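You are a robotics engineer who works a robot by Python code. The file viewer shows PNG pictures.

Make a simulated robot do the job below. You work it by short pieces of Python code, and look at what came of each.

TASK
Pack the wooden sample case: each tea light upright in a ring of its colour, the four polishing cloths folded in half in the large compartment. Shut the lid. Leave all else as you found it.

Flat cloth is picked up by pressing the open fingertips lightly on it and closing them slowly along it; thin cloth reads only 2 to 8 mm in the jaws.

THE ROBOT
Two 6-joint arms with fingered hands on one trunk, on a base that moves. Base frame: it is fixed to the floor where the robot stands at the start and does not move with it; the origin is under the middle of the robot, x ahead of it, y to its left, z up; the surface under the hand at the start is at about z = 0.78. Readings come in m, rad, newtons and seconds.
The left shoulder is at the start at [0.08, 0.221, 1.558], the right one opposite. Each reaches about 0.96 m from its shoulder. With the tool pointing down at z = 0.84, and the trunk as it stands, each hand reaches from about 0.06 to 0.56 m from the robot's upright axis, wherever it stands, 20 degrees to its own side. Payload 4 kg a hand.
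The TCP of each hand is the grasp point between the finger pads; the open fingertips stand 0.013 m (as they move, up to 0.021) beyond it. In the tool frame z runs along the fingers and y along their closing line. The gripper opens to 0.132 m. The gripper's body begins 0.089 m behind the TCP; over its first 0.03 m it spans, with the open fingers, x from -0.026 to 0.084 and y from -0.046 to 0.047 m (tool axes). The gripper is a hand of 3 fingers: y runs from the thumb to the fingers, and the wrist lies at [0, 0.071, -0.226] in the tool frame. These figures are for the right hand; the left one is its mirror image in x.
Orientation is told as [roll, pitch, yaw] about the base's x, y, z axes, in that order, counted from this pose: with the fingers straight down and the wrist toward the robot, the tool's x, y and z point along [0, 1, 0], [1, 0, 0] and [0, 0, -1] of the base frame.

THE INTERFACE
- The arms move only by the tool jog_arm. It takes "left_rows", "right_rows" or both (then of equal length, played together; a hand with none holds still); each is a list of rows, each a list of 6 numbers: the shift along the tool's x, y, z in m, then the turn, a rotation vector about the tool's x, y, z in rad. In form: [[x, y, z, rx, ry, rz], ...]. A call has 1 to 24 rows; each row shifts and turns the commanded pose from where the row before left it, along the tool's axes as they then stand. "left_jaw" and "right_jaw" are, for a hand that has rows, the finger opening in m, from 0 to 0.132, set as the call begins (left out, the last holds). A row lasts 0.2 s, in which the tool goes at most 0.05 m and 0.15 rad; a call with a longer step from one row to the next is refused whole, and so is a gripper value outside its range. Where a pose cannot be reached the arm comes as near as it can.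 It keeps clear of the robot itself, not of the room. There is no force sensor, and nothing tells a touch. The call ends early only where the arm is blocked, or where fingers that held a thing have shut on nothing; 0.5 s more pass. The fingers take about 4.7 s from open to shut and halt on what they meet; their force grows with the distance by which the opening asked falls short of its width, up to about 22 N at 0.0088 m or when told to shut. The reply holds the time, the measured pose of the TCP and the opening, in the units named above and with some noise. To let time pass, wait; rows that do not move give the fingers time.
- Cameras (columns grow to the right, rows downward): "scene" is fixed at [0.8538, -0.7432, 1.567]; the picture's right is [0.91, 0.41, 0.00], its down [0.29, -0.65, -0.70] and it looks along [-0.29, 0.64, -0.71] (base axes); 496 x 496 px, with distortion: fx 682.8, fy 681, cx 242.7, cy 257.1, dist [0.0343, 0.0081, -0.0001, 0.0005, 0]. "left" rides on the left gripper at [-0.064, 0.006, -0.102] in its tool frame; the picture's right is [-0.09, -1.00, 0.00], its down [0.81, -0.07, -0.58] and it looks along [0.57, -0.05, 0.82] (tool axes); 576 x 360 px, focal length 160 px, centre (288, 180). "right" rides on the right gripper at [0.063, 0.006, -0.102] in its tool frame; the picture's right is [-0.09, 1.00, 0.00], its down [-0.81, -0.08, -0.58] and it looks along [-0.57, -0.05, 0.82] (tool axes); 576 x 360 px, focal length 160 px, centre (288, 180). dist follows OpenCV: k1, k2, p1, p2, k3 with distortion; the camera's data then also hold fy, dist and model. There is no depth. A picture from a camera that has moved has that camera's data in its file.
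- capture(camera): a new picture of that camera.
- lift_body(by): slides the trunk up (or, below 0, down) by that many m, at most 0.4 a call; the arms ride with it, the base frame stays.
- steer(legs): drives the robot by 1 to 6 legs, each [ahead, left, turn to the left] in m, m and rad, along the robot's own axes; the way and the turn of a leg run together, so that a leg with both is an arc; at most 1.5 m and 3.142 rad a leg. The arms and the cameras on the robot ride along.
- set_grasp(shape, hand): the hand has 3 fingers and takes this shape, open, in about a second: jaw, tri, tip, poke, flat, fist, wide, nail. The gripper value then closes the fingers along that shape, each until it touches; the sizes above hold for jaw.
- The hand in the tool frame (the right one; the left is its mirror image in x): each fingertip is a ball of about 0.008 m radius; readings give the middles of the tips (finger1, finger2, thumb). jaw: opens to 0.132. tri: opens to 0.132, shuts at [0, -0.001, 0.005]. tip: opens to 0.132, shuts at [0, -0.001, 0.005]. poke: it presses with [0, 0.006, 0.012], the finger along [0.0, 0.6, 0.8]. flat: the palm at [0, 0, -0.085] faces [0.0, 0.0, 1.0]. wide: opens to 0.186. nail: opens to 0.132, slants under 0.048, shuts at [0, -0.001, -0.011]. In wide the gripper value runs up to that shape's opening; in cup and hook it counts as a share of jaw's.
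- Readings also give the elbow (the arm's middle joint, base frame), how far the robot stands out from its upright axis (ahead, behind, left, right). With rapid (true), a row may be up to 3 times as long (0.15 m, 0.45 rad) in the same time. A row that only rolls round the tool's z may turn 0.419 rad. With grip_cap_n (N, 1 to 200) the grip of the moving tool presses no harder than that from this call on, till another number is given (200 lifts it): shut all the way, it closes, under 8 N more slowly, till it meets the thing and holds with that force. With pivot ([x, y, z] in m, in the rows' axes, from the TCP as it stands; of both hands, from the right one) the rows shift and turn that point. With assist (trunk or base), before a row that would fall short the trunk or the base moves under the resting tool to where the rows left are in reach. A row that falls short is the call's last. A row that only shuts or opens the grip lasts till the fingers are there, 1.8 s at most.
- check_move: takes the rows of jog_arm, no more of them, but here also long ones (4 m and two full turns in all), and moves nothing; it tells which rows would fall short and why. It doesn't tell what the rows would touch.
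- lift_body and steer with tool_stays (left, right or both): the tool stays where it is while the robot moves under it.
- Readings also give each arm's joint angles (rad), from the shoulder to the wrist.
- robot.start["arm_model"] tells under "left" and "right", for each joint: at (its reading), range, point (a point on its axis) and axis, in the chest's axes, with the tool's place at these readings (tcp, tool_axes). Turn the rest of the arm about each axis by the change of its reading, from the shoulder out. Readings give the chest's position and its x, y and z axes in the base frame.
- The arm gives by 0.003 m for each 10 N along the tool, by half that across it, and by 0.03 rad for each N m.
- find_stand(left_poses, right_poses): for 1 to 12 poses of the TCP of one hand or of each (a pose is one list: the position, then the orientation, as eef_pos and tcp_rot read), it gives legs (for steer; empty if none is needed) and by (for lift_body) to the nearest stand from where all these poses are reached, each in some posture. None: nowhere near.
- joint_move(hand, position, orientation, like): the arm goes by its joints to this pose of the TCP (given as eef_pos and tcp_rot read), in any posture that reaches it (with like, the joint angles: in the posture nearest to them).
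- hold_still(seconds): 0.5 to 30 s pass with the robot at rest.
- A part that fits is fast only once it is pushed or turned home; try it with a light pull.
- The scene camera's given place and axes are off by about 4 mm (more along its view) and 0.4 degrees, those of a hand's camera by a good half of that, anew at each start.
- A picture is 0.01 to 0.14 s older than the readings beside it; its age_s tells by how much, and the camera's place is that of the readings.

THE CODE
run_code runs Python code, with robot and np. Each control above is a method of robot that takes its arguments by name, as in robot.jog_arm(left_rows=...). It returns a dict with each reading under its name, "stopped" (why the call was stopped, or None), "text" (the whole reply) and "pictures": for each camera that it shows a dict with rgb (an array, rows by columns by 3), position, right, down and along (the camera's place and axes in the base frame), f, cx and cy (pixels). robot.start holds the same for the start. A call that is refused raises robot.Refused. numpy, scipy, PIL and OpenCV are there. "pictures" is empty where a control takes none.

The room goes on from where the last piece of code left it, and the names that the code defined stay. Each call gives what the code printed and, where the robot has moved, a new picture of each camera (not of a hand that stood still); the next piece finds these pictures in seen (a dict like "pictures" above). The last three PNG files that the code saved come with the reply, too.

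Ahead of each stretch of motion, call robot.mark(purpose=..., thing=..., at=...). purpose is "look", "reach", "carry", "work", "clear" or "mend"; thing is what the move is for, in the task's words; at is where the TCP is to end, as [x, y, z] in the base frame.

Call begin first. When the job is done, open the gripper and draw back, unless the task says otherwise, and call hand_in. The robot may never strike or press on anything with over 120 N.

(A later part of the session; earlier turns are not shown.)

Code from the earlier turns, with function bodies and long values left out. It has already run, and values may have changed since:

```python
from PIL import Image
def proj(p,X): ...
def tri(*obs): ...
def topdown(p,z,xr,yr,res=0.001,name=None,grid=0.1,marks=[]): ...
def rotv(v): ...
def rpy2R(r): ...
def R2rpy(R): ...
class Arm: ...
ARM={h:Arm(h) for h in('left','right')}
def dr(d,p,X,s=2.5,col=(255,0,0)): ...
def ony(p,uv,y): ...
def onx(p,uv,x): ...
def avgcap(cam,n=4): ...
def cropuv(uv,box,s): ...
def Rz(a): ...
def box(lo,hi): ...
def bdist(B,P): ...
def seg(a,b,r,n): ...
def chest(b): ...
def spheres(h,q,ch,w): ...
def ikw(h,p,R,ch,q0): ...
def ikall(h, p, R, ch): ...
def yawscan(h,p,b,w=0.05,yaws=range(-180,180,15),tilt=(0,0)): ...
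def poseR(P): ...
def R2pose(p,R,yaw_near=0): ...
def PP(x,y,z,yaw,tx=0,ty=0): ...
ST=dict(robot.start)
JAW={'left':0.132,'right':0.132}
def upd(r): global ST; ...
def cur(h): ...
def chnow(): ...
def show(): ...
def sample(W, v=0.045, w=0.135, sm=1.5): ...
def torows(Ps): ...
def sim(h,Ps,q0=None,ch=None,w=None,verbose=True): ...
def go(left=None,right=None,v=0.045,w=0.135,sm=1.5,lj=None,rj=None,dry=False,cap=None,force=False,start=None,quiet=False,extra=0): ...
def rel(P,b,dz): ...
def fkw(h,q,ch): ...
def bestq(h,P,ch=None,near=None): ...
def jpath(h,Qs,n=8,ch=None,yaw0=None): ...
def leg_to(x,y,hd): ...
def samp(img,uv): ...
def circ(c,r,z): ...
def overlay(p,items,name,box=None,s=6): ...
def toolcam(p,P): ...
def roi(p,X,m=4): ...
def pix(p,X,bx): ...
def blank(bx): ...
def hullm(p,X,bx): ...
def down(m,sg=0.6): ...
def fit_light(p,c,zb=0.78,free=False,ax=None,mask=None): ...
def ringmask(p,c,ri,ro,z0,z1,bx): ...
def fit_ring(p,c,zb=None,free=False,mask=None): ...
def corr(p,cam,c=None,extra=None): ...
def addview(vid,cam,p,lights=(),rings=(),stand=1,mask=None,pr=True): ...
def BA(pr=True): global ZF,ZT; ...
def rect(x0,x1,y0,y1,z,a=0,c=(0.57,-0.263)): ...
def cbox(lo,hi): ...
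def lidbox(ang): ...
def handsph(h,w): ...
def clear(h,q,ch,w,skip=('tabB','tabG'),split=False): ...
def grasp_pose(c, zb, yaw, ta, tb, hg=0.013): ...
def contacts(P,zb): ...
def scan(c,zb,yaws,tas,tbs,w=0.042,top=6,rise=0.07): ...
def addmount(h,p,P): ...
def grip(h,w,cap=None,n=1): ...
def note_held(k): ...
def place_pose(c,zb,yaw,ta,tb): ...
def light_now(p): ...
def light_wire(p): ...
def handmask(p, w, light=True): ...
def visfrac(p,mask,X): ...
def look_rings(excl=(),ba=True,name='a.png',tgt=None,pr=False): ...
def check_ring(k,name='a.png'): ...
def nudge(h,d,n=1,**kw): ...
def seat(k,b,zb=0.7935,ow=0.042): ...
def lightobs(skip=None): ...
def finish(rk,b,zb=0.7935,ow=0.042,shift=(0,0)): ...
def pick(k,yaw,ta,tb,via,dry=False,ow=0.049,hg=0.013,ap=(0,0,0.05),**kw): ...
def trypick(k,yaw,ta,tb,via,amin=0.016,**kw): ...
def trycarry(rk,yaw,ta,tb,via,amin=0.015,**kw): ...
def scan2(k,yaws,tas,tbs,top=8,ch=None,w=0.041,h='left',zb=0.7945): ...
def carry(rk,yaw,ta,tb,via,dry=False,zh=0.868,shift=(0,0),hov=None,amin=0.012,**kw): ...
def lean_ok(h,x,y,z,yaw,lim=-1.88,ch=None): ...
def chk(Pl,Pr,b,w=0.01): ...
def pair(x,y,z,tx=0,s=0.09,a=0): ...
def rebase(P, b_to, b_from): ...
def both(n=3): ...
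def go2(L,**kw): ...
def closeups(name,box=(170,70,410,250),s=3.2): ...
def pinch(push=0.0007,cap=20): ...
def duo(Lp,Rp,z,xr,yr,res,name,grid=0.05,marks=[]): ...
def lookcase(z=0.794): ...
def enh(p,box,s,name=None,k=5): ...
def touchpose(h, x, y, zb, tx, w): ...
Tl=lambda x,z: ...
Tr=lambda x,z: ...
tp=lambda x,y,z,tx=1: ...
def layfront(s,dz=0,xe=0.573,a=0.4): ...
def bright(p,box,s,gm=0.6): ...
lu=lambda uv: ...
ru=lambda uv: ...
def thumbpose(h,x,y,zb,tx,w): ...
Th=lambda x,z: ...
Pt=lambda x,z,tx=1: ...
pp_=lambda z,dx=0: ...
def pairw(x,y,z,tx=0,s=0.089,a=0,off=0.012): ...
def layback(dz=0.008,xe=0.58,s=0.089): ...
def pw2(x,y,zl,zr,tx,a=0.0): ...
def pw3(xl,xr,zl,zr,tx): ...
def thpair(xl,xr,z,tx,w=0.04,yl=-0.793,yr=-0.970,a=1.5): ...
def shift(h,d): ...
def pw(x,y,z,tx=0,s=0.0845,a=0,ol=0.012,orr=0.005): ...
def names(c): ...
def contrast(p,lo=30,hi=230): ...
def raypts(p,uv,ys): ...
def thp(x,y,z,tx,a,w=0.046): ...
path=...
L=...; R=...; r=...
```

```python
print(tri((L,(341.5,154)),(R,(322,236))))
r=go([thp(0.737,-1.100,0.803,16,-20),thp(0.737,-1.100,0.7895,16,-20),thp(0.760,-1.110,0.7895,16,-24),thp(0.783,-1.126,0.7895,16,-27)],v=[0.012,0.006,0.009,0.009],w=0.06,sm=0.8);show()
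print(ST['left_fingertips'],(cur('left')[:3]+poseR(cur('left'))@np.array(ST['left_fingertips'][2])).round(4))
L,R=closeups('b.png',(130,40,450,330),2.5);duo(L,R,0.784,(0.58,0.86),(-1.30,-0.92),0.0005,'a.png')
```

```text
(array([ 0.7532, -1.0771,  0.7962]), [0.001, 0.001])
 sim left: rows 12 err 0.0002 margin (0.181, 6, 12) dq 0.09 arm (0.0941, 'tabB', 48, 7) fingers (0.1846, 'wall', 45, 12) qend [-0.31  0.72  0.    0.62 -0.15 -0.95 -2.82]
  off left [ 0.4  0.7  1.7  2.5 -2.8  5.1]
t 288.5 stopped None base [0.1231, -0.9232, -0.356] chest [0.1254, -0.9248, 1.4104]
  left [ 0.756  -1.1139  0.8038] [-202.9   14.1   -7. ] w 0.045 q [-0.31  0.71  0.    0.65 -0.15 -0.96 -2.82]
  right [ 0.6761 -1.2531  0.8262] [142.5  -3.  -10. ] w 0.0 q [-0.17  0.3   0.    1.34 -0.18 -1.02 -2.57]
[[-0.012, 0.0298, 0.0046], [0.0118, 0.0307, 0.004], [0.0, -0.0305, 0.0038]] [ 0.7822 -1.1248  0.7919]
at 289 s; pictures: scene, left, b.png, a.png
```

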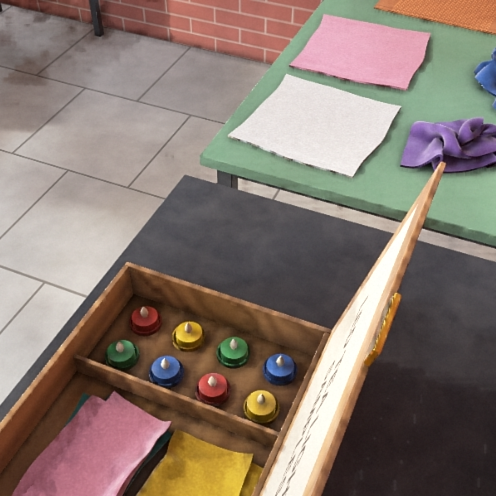

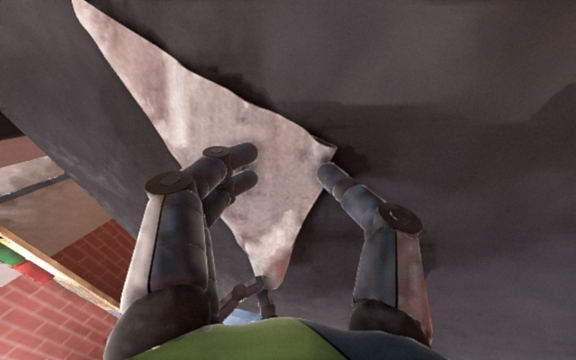

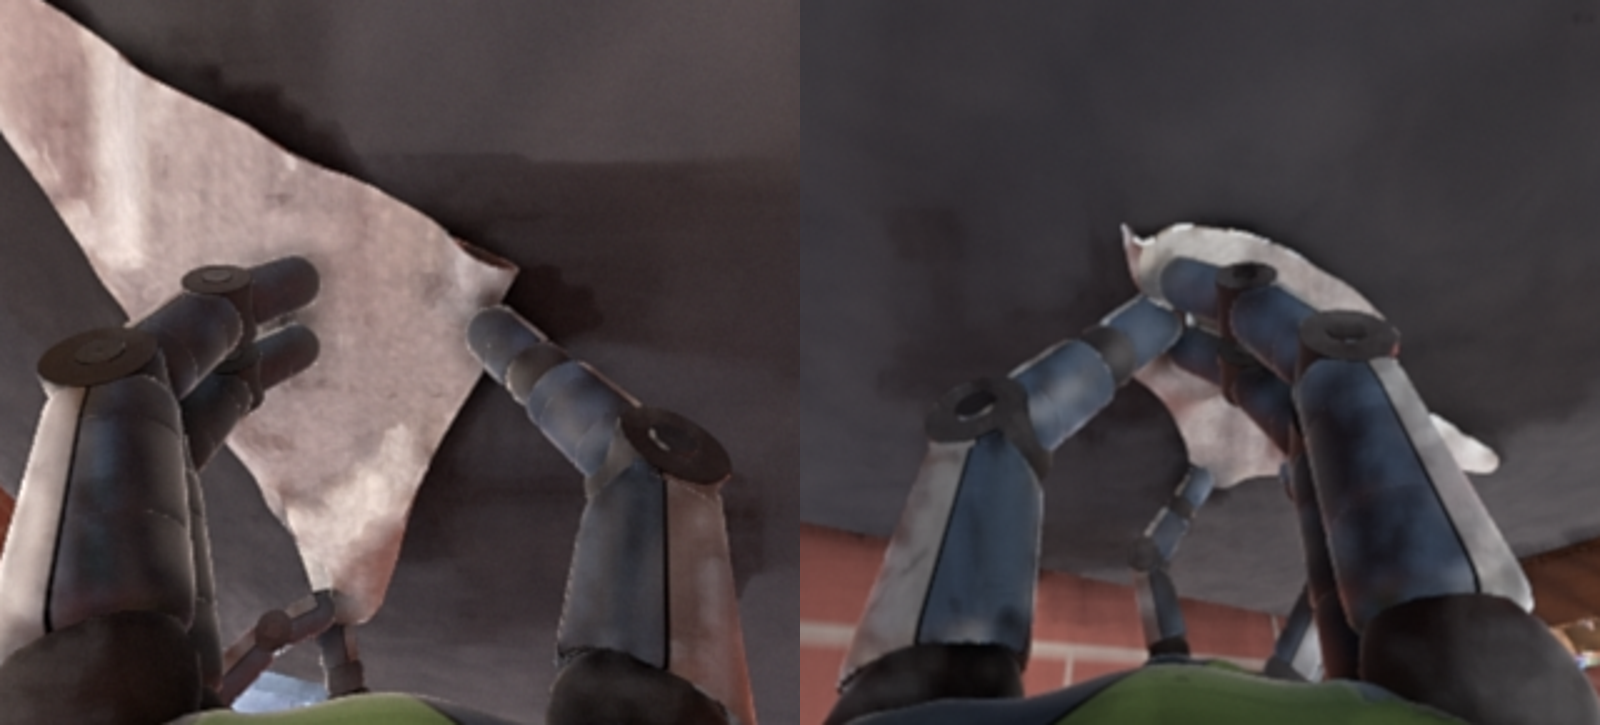

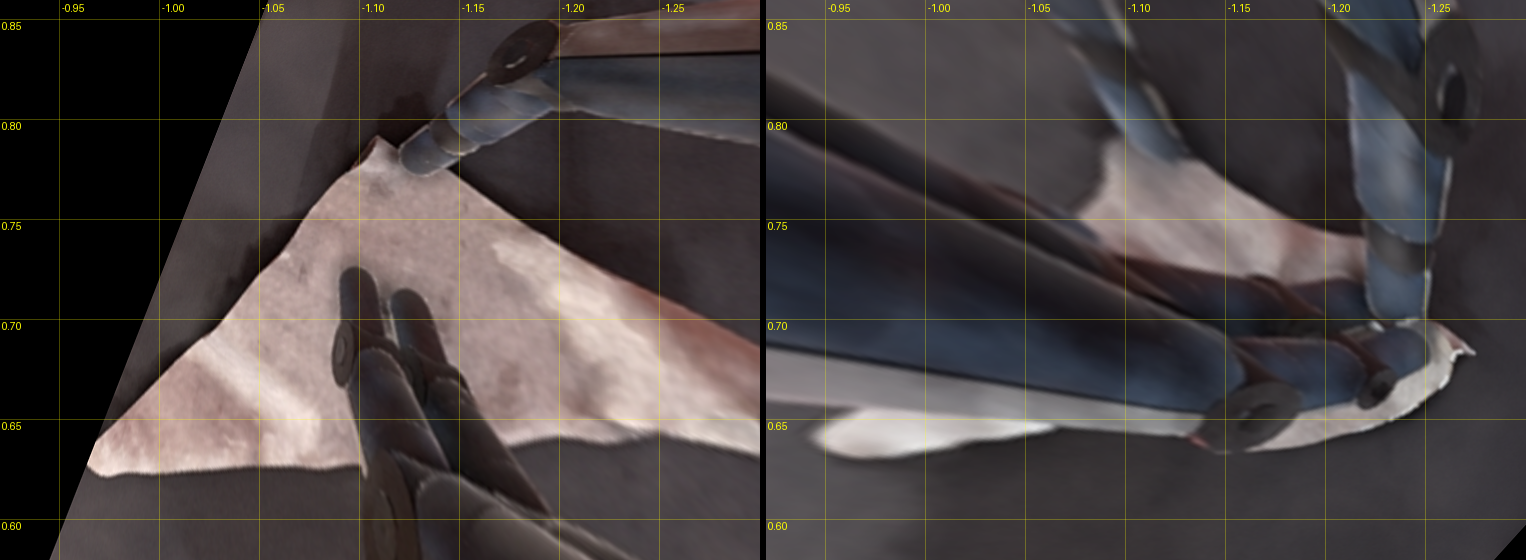

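```python
L,R=both(8)
a=overlay(contrast(L,20,210),[],None,(280,115,360,235),8);b=overlay(contrast(R,20,210),[],None,(255,175,335,255),10)
K=Image.new('RGB',(a.width+b.width,a.height));K.paste(a,(0,0));K.paste(b,(a.width,0));K.save('a.png')
```

```text
at 289 s; pictures: a.png
```

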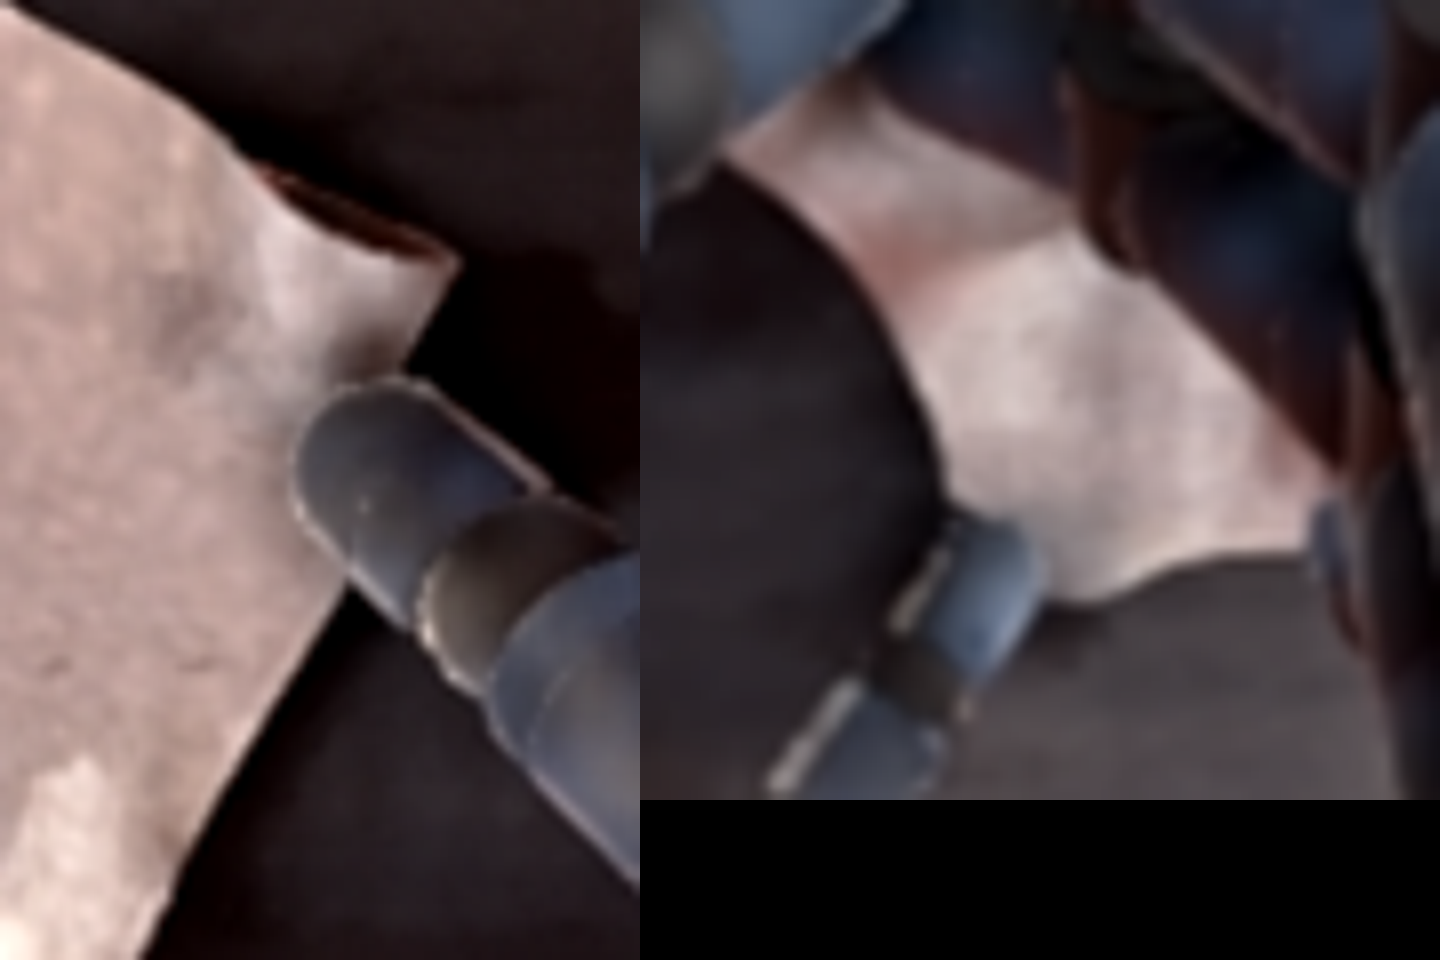

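```python
def fgp(x,y,z,tx,a,w=0.046):
    P=pair(0.7,-1,0.8,tx,0.09,a)[0].copy();P[:3]=np.array([x,y,z])-poseR(P)@np.array([0,(w/2+0.0075),0.0045]);return P
c=cur('left');print((c[:3]+poseR(c)@np.array([0,0.0305,0.0045])).round(4))
path=[fgp(0.730,-1.102,0.803,2,-27),fgp(0.735,-1.106,0.798,-13,-27),fgp(0.735,-1.106,0.7912,-14,-27),fgp(0.710,-1.093,0.7912,-14,-24),fgp(0.684,-1.083,0.7912,-14,-20)]
r=go(path,v=[0.012,0.012,0.005,0.009,0.009],w=0.09,sm=0.8);show()
print(ST['left_fingertips'],(cur('left')[:3]+poseR(cur('left'))@np.array(ST['left_fingertips'][0])).round(4))
L,R=closeups('b.png',(170,70,410,280),3.2);duo(L,R,0.784,(0.58,0.86),(-1.30,-0.92),0.0005,'a.png')
```

```text
[ 0.7278 -1.102   0.8077]
 sim left: rows 14 err 0.0001 margin (0.188, 6, 1) dq 0.15 arm (0.096, 'tabB', 48, 0) fingers (0.1843, 'wall', 45, 0) qend [-0.41  0.17  0.    1.39 -0.57 -0.76 -2.4 ]
  off left [ 0.3 -0.3 -0.3 -2.3  2.4 -1.5]
t 292.0 stopped None base [0.1232, -0.9232, -0.356] chest [0.1262, -0.9252, 1.4103]
  left [ 0.7117 -1.091   0.8026] [-196.1  -13.     4.7] w 0.0447 q [-0.42  0.17  0.    1.39 -0.56 -0.76 -2.4 ]
  right [ 0.6766 -1.2533  0.8257] [142.5  -3.  -10. ] w 0.0 q [-0.17  0.3   0.    1.34 -0.18 -1.02 -2.57]
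[[-0.012, 0.0298, 0.0046], [0.0117, 0.0298, 0.0047], [-0.0004, -0.0326, 0.0042]] [ 0.6883 -1.0719  0.7908]
at 292 s; pictures: scene, left, b.png, a.png
```

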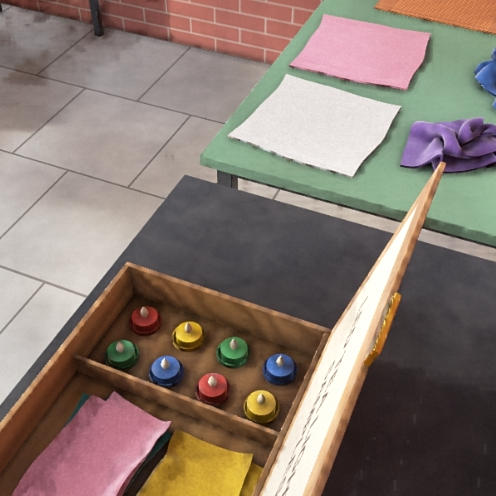

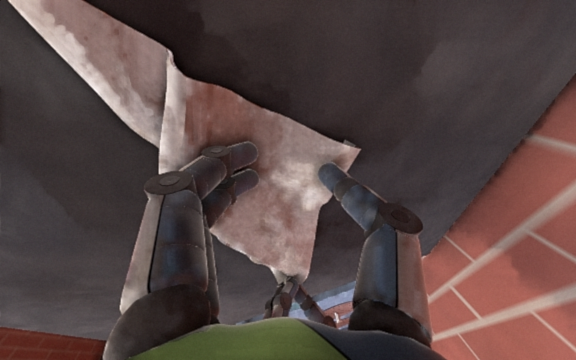

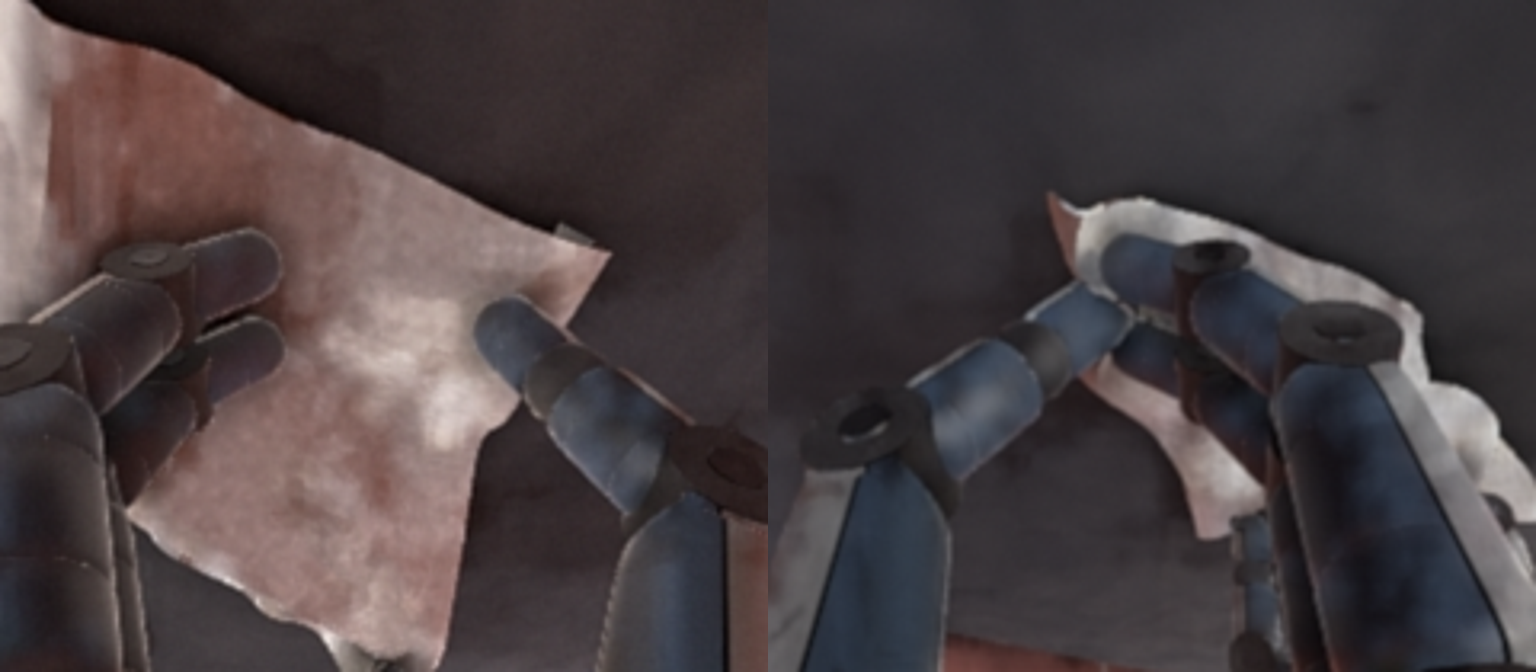

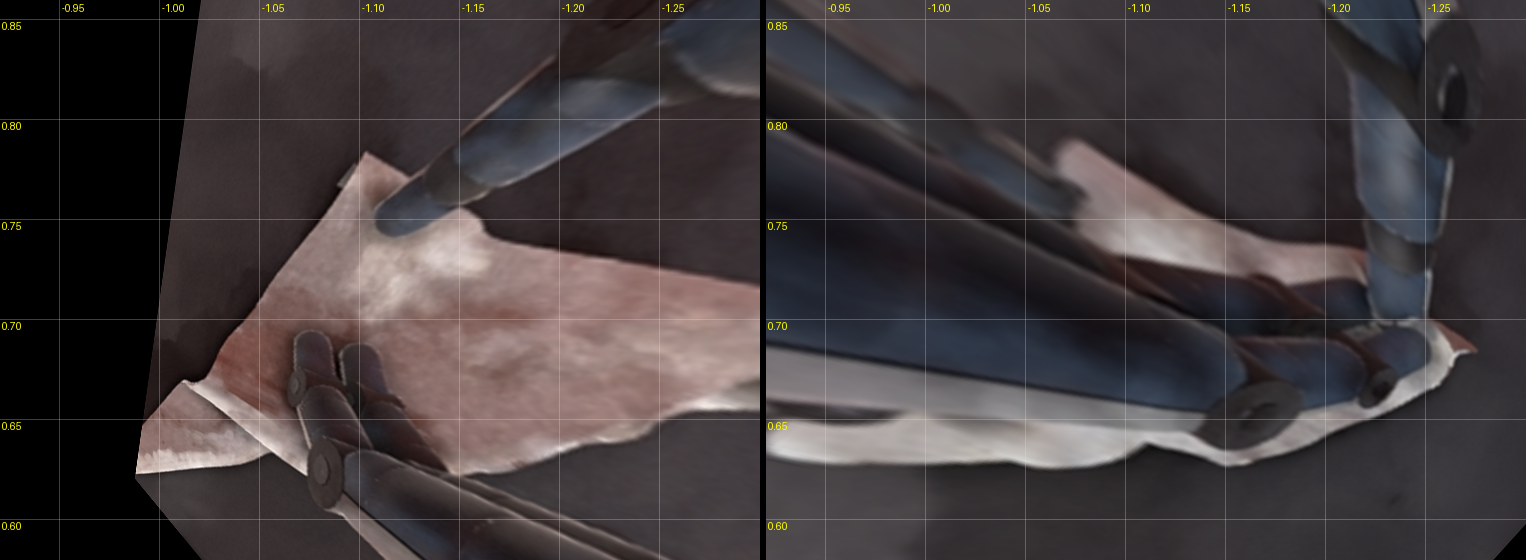

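```python
r=go([shift('left',np.array([-0.003,0.001,-0.0007])),shift('left',np.array([-0.030,0.010,-0.0007]))],v=0.007,w=0.09,sm=0.8);show()
print(ST['left_fingertips'],(cur('left')[:3]+poseR(cur('left'))@np.array(ST['left_fingertips'][0])).round(4))
L,R=closeups('b.png',(170,70,410,280),3.2);duo(L,R,0.784,(0.58,0.86),(-1.30,-0.92),0.0005,'a.png')
```

```text
sim left: rows 6 err 0.0001 margin (0.604, 6, 1) dq 0.02 arm (0.0956, 'tabB', 50, 2) fingers (0.251, 'wall', 45, 0) qend [-0.44  0.1   0.    1.48 -0.58 -0.79 -2.38]
  off left [ 0.2 -1.6  0.9  1.9  0.1  0.5]
t 293.8 stopped None base [0.1232, -0.9232, -0.356] chest [0.126, -0.9251, 1.4103]
  left [ 0.6819 -1.0826  0.8028] [-196.   -13.     4.7] w 0.0455 q [-0.45  0.09  0.    1.48 -0.58 -0.8  -2.37]
  right [ 0.6765 -1.2531  0.8256] [142.5  -3.  -10. ] w 0.0 q [-0.17  0.31  0.    1.34 -0.18 -1.02 -2.57]
[[-0.0119, 0.0307, 0.0049], [0.0117, 0.0298, 0.0047], [-0.0004, -0.0326, 0.0042]] [ 0.6576 -1.0634  0.7905]
at 294 s; pictures: scene, left, b.png, a.png
```

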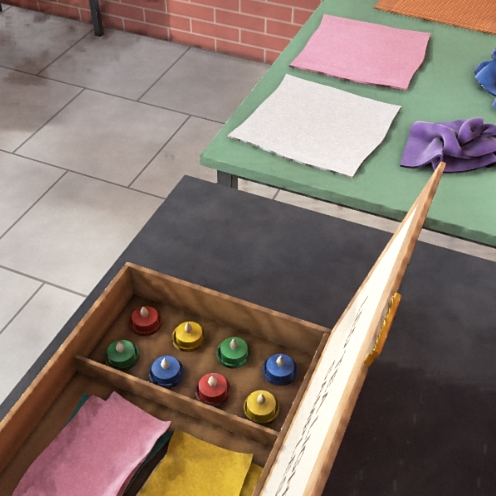

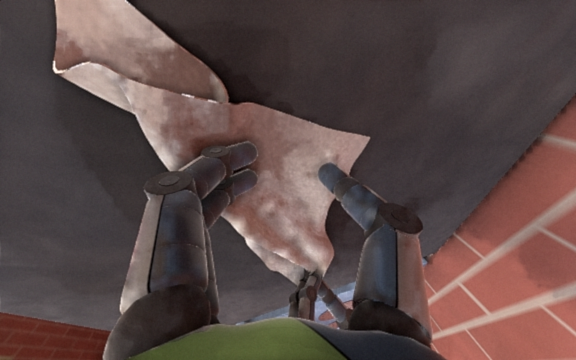

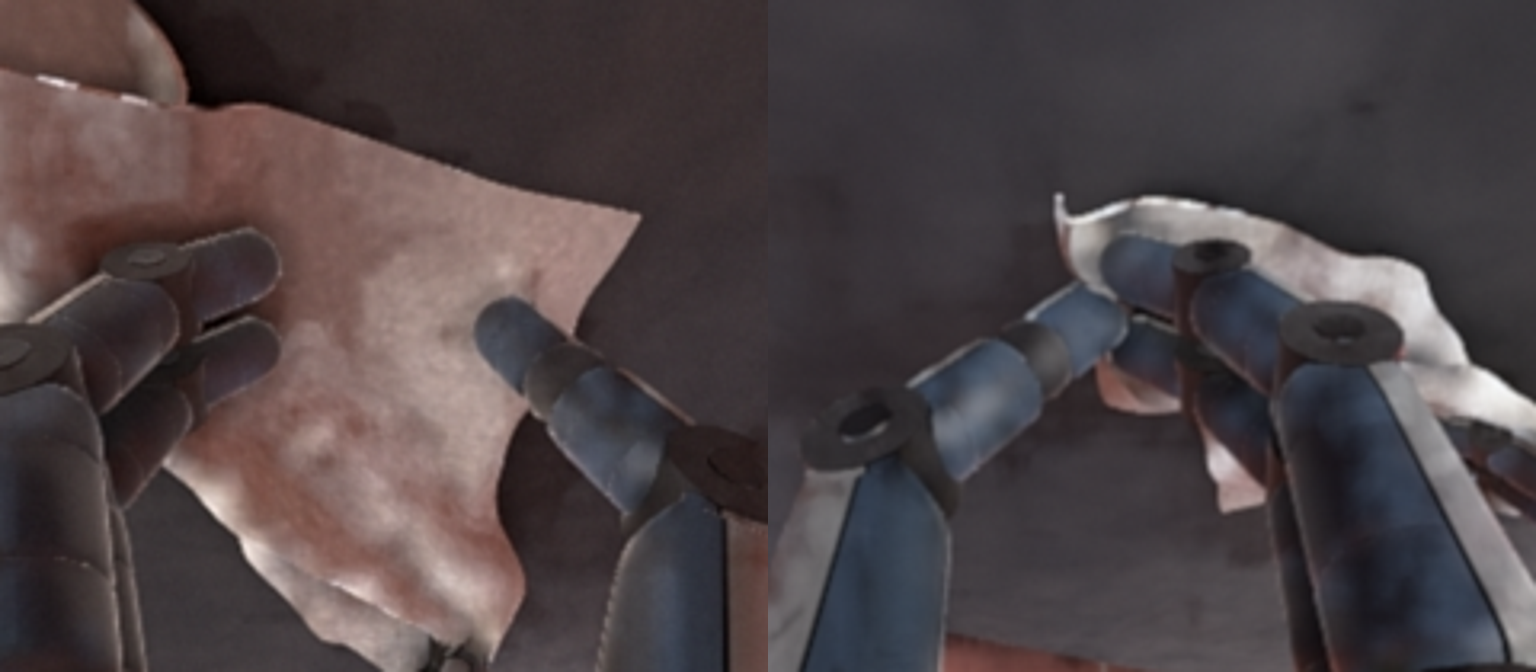

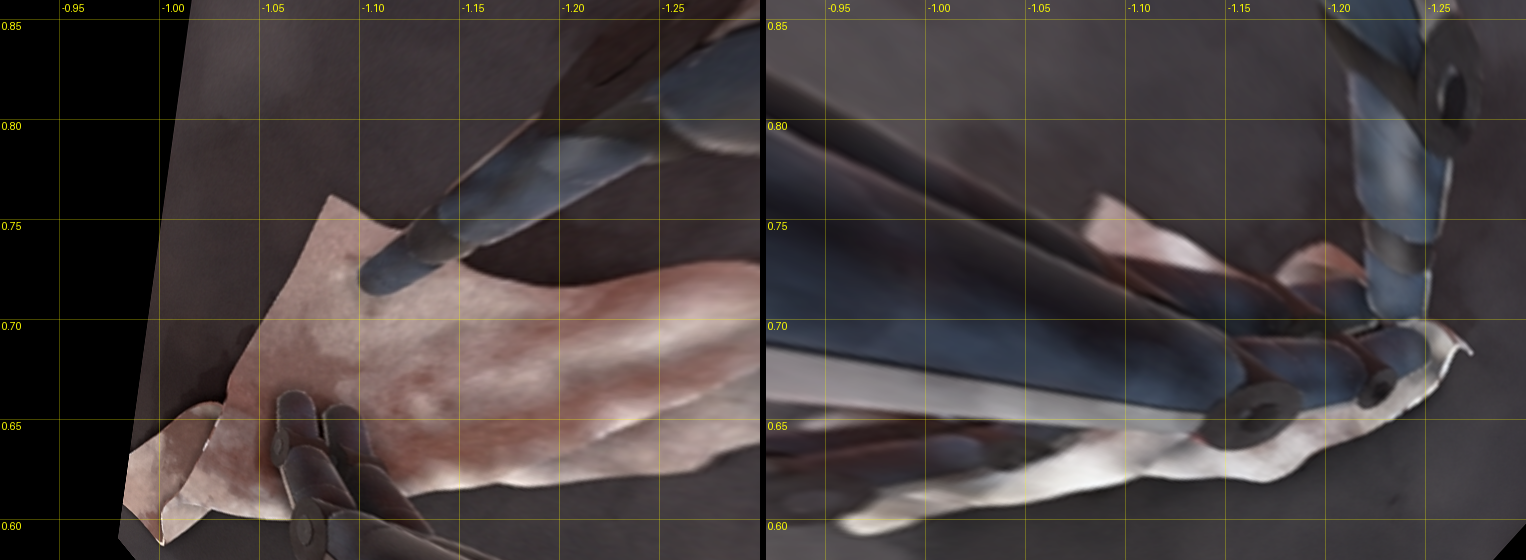

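```python
r=go([shift('left',np.array([0.003,0,0.016])),thp(0.722,-1.103,0.812,-3,-25),thp(0.7336,-1.107,0.803,2,-27)],v=[0.012,0.015,0.012],w=0.08,sm=1);show()
print(ST['left_fingertips'])
L,R=closeups('b.png',(170,70,410,280),3.2);duo(L,R,0.783,(0.60,0.80),(-1.28,-1.0),0.0004,'a.png',marks=[])
```

```text
sim left: rows 7 err 0.0000 margin (0.247, 6, 7) dq 0.09 arm (0.0965, 'tabB', 50, 0) fingers (0.2455, 'wall', 45, 7) qend [-0.36  0.31  0.    1.29 -0.24 -0.98 -2.75]
  off left [-1.3  1.8 -1.5 -2.2  2.1 -0.5]
t 296.0 stopped None base [0.1232, -0.9232, -0.356] chest [0.126, -0.9251, 1.4103]
  left [ 0.703  -1.0928  0.8066] [-203.1    1.9   -0.9] w 0.0468 q [-0.36  0.3   0.    1.3  -0.24 -0.98 -2.76]
  right [ 0.6764 -1.2533  0.8259] [142.5  -3.  -10. ] w 0.0 q [-0.17  0.3   0.    1.34 -0.18 -1.02 -2.57]
[[-0.0119, 0.0307, 0.0049], [0.0118, 0.0322, 0.0049], [-0.0004, -0.0326, 0.0042]]
at 296 s; pictures: scene, left, b.png, a.png
```

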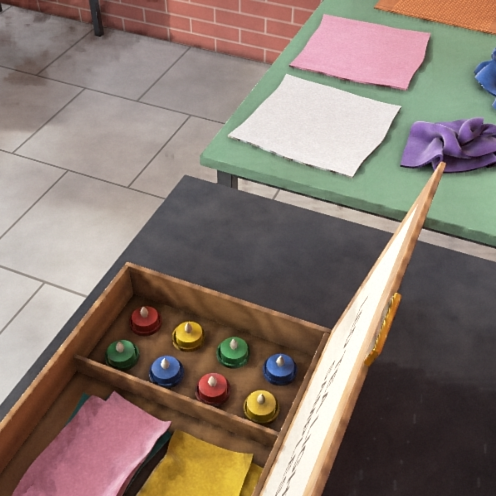

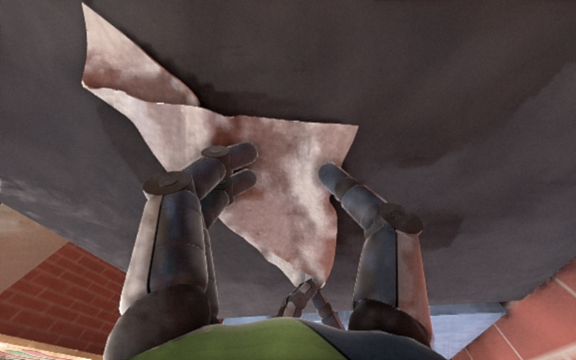

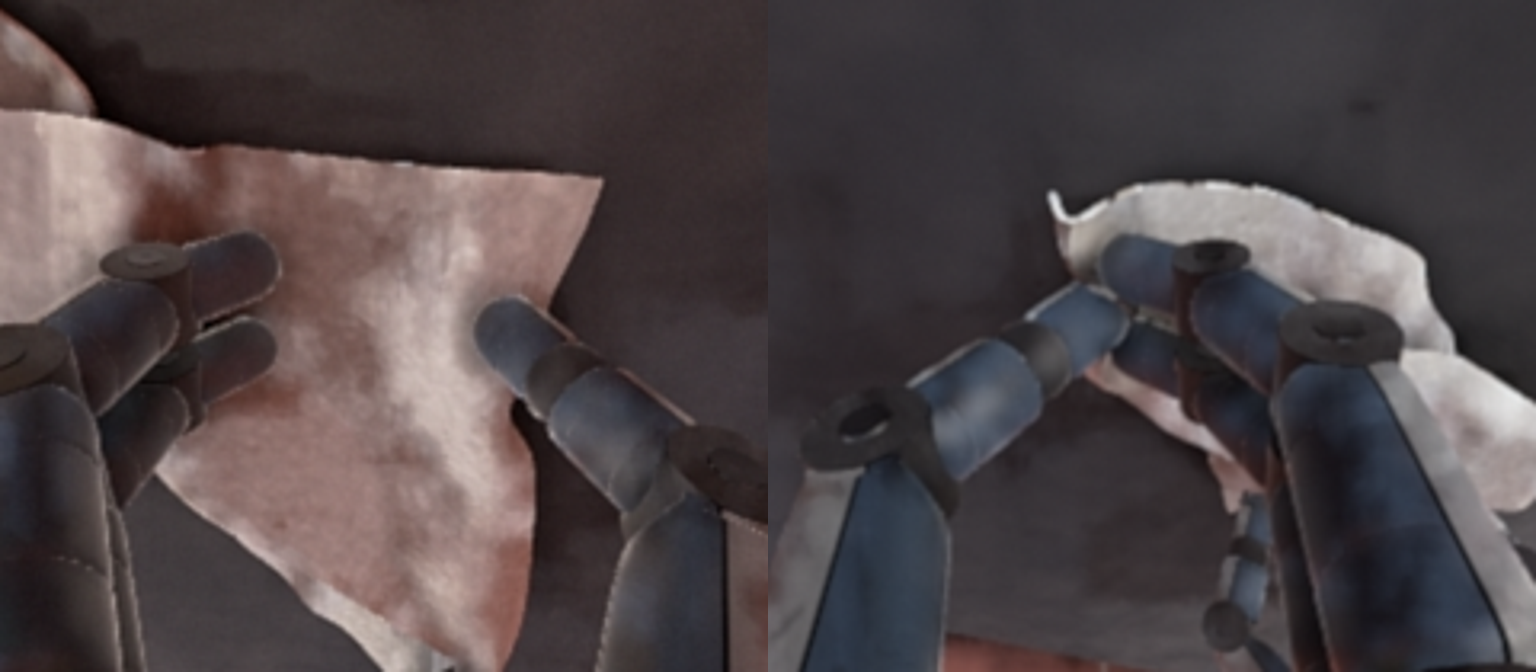

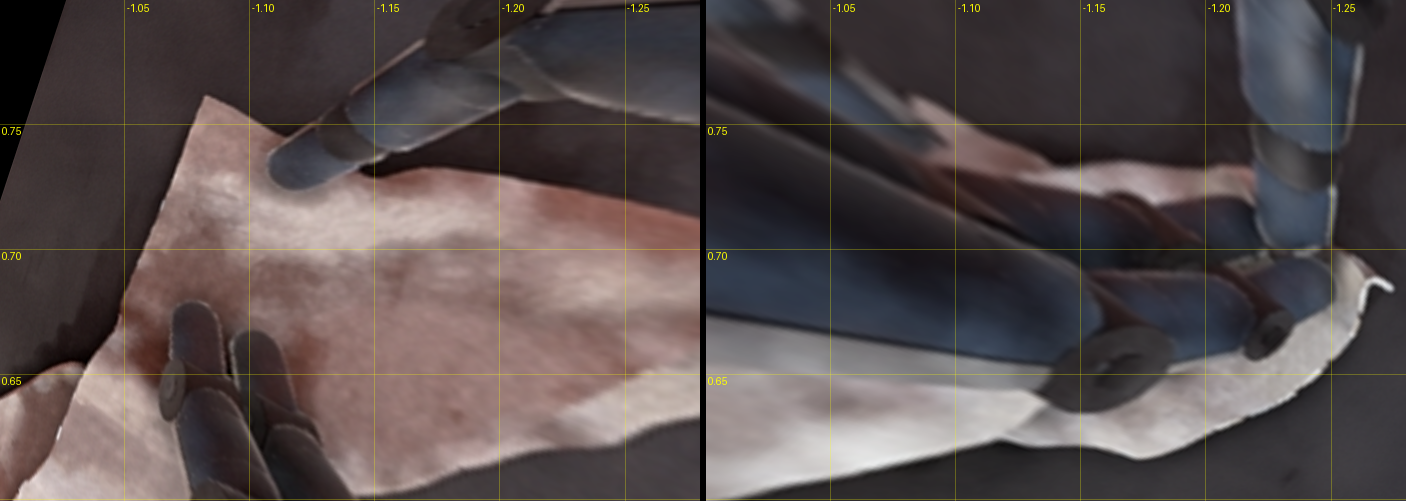

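```python
P=thp(0.7365,-1.105,0.79,1.3,-26);P[2]=0.7938
Pm=P.copy();Pm[2]=0.803
r=go([Pm,P],v=[0.008,0.004],w=0.08,sm=0.7);show()
r=upd(robot.jog_arm(left_rows=[[0,0,0.0003,0,0,0]]+[[0.]*6]*9,left_jaw=0.0,grip_cap_n=14));JAW['left']=0.004;show()
print(ST['left_fingertips'])
L,R=closeups('b.png',(170,70,410,280),3.2);duo(L,R,0.783,(0.60,0.80),(-1.28,-1.0),0.0004,'a.png')
```

```text
sim left: rows 4 err 0.0001 margin (0.266, 6, 1) dq 0.02 arm (0.0944, 'tabB', 48, 4) fingers (0.2431, 'wall', 45, 2) qend [-0.36  0.31  0.    1.25 -0.26 -0.93 -2.72]
  off left [ 1.3 -0.8  2.1  0.4 -5.4  1.7]
t 297.2 stopped None base [0.1232, -0.9232, -0.356] chest [0.1257, -0.9251, 1.4104]
  left [ 0.7082 -1.0939  0.7959] [-202.     0.9   -0.5] w 0.0463 q [-0.36  0.3   0.    1.25 -0.26 -0.93 -2.72]
  right [ 0.6762 -1.2533  0.8259] [142.5  -3.  -10. ] w 0.0 q [-0.17  0.3   0.    1.34 -0.18 -1.02 -2.57]
t 301.9 stopped None base [0.1232, -0.9232, -0.356] chest [0.1262, -0.9252, 1.4103]
  left [ 0.7074 -1.0937  0.7939] [-202.     1.1   -0.6] w 0.0068 q [-0.36  0.3   0.    1.25 -0.27 -0.92 -2.71]
  right [ 0.6765 -1.2534  0.8258] [142.5  -3.  -10. ] w 0.0 q [-0.17  0.3   0.    1.34 -0.18 -1.02 -2.57]
[[-0.0119, -0.0058, 0.0026], [0.0119, -0.0064, 0.0015], [0.0003, -0.0194, 0.0009]]
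at 302 s; pictures: scene, left, b.png, a.png
```

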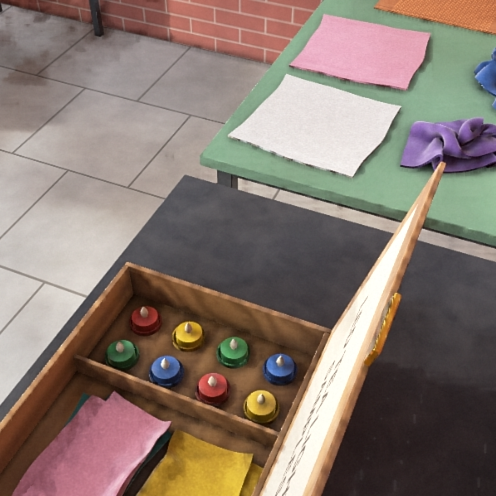

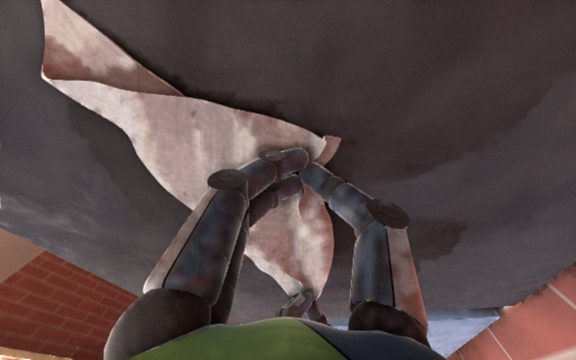

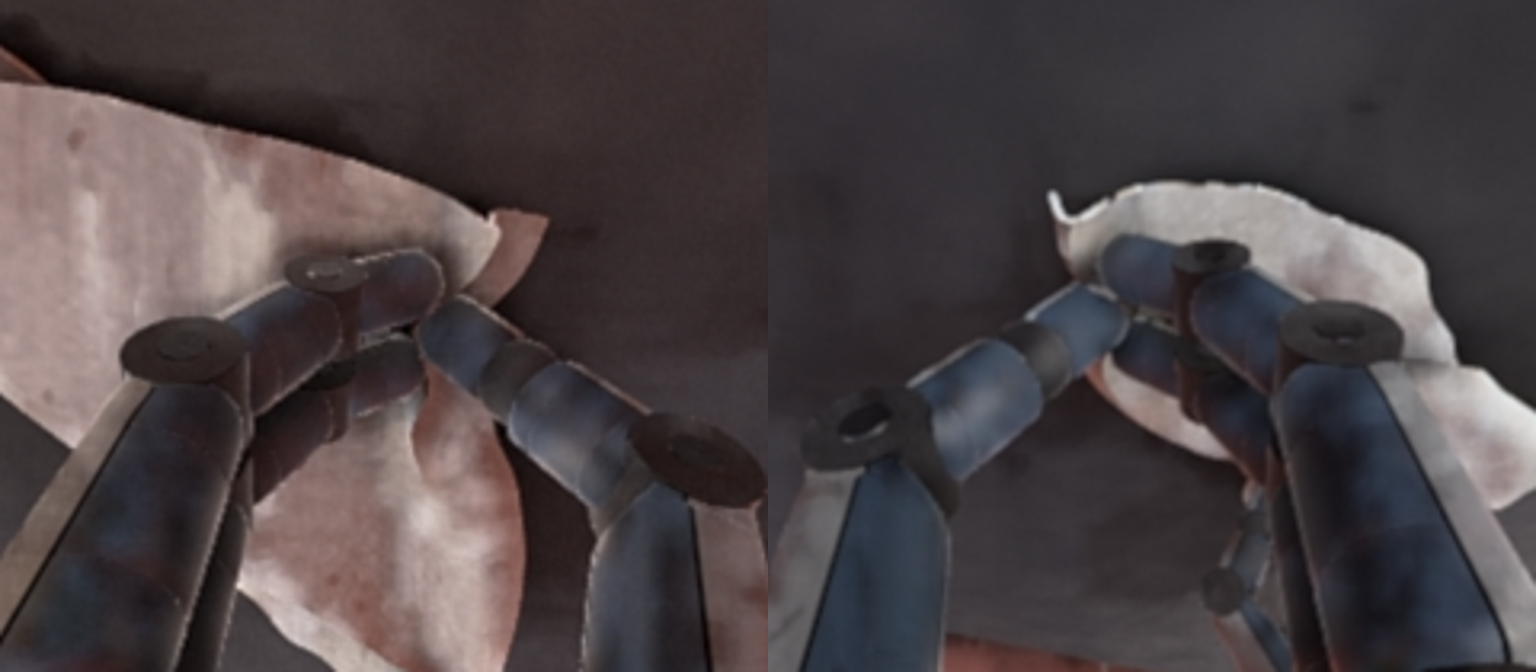

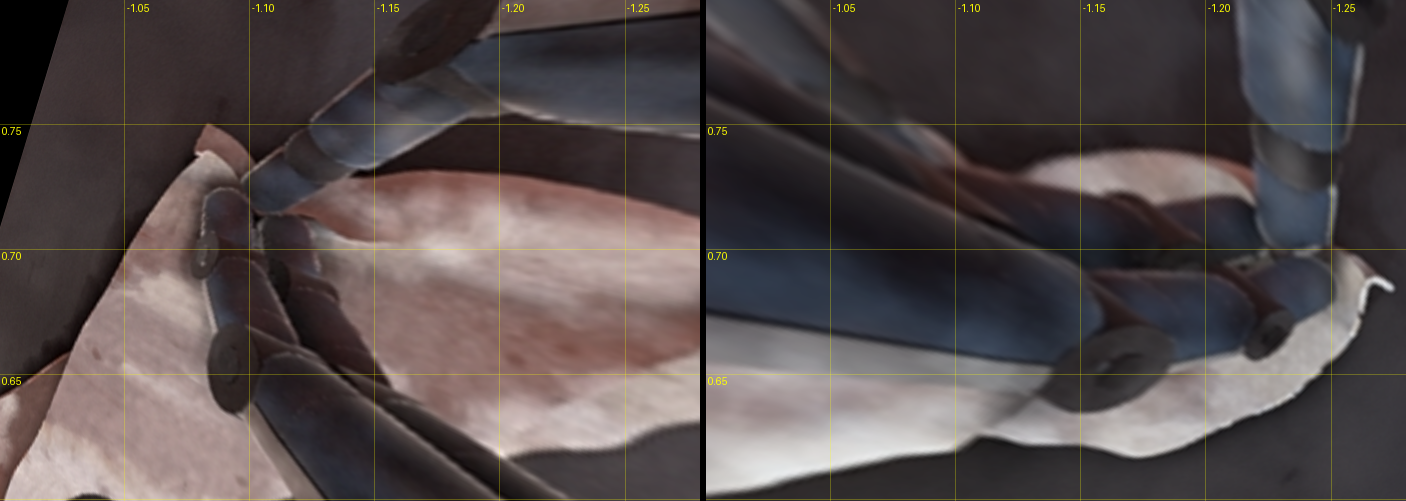

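```python
r=go([shift('left',np.array([0.002,0.0,0.033]))],v=0.01,w=0.08,sm=0.7,cap=7);show()
print(ST['left_fingertips'])
L,R=closeups('b.png',(170,70,410,280),3.2)
def pinchpt(h): 
    f=np.array(ST[h+'_fingertips']);return cur(h)[:3]+poseR(cur(h))@((f[0]+f[1])/4+f[2]/2)
pl_,pr_=pinchpt('left'),pinchpt('right');print(pl_.round(4),pr_.round(4),np.linalg.norm(pl_-pr_),np.degrees(np.arctan2(-(pl_-pr_)[0],(pl_-pr_)[1])))
```

```text
sim left: rows 5 err 0.0001 margin (0.252, 6, 5) dq 0.03 arm (0.0945, 'tabB', 48, 0) fingers (0.2464, 'wall', 45, 5) qend [-0.36  0.31  0.    1.35 -0.24 -1.02 -2.75]
  off left [ 0.3 -0.9 -1.3 -0.   1.9 -0.7]
t 304.2 stopped None base [0.1232, -0.9232, -0.356] chest [0.1263, -0.9253, 1.4103]
  left [ 0.7097 -1.0946  0.8256] [-202.     1.2   -0.7] w 0.0049 q [-0.36  0.3   0.    1.35 -0.25 -1.02 -2.74]
  right [ 0.6766 -1.2534  0.8257] [142.5  -3.  -10. ] w 0.0 q [-0.17  0.3   0.    1.34 -0.18 -1.02 -2.57]
[[-0.0123, -0.0056, 0.0031], [0.0122, -0.0056, 0.0034], [0.0001, -0.0178, 0.0028]]
[ 0.7205 -1.099   0.8223] [ 0.6808 -1.2559  0.8209] 0.16188803848270472 -14.2033300910973
at 304 s; pictures: scene, left, b.png
```

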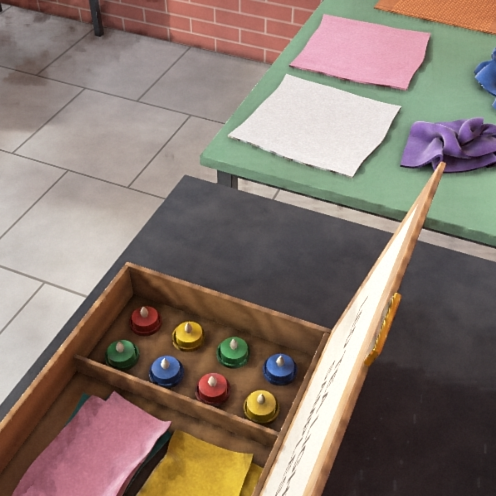

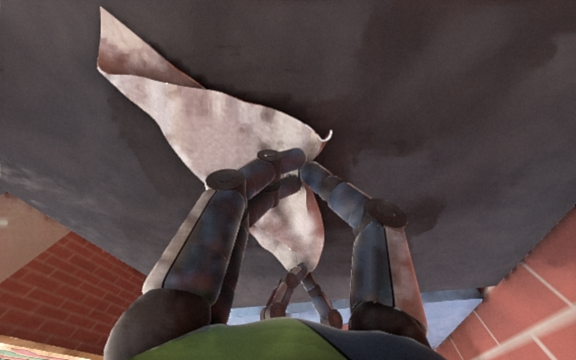

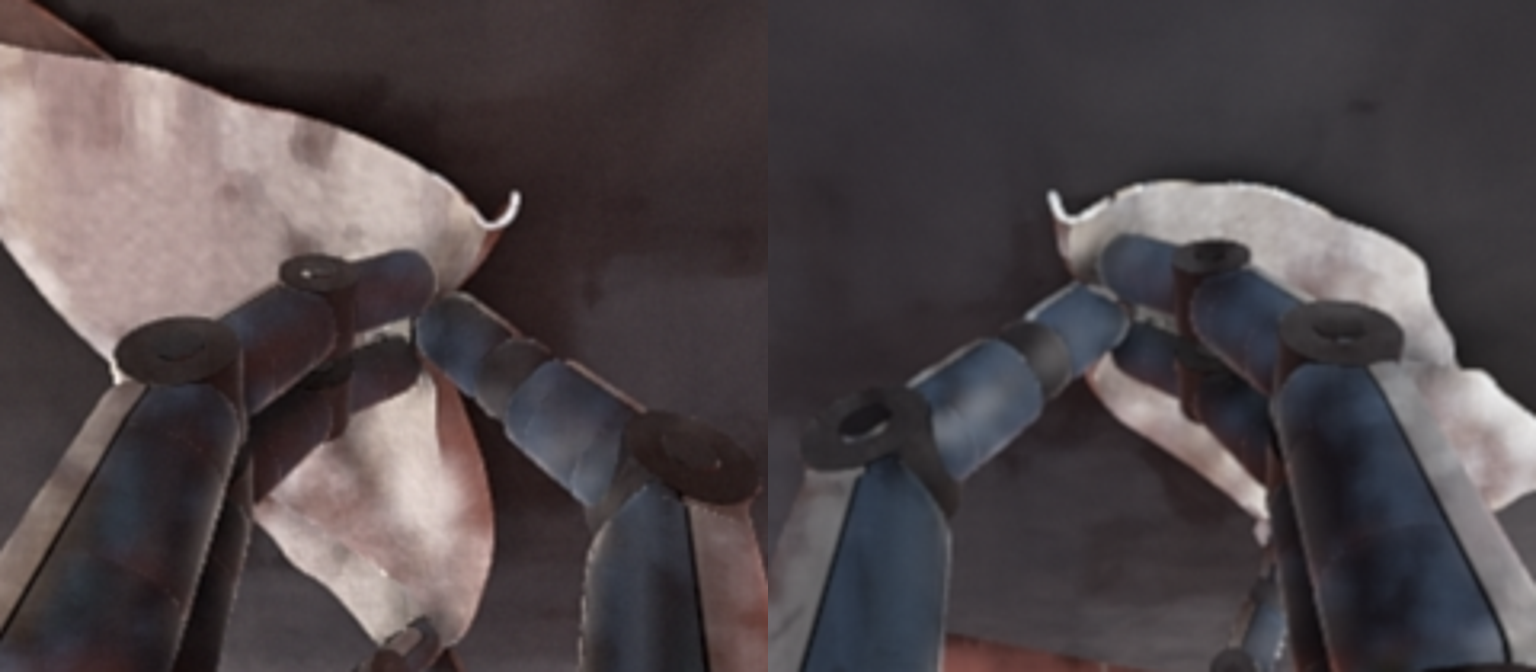

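```python
robot.mark(purpose="carry",thing="white polishing cloth",at=[0.68,-0.49,0.82])
SW=0.082
r=go2([pw(0.692,-1.16,0.90,0,SW,-16),pw(0.675,-1.135,1.0,-4,SW,-19),pw(0.662,-1.124,1.095,-9,SW,-20.4)],v=[0.018,0.022,0.022],w=0.06,sm=2);show()
print(ST['left_fingertips'],ST['right_fingertips'])
L,R=closeups('b.png',(170,40,410,300),3.0)
```

```text
sim left: rows 18 err 0.0001 margin (0.141, 6, 18) dq 0.07 arm (0.1262, 'tabB', 48, 0) fingers (0.246, 'wall', 45, 0) qend [-0.36  0.33  0.    2.12 -0.32 -1.64 -2.86]
 sim right: rows 18 err 0.0002 margin (0.115, 6, 8) dq 0.06 arm (0.1238, 'tabB', 48, 0) fingers (0.289, 'wall', 45, 0) qend [-0.36  0.34  0.    2.1  -0.31 -1.63 -2.86]
  off left [-0.7 -0.2  0.2  4.9 -1.1 -2.6]
  off right [-1.  -0.6 -0.8  2.2  1.  -1.9]
t 309.0 stopped None base [0.1232, -0.9232, -0.356] chest [0.1261, -0.925, 1.4103]
  left [ 0.6785 -1.044   1.0933] [-196.1   -8.5    3. ] w 0.0049 q [-0.37  0.32  0.    2.13 -0.33 -1.64 -2.86]
  right [ 0.6279 -1.1994  1.0934] [155.7  -8.4   3. ] w 0.0 q [-0.36  0.33  0.    2.11 -0.31 -1.63 -2.86]
[[-0.0123, -0.0056, 0.0031], [0.0122, -0.0056, 0.0034], [0.0001, -0.0178, 0.0028]] [[0.0129, 0.0004, 0.0052], [-0.0119, 0.0003, 0.0049], [0.0, -0.0106, 0.004]]
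at 309 s; pictures: scene, right, left, b.png
```

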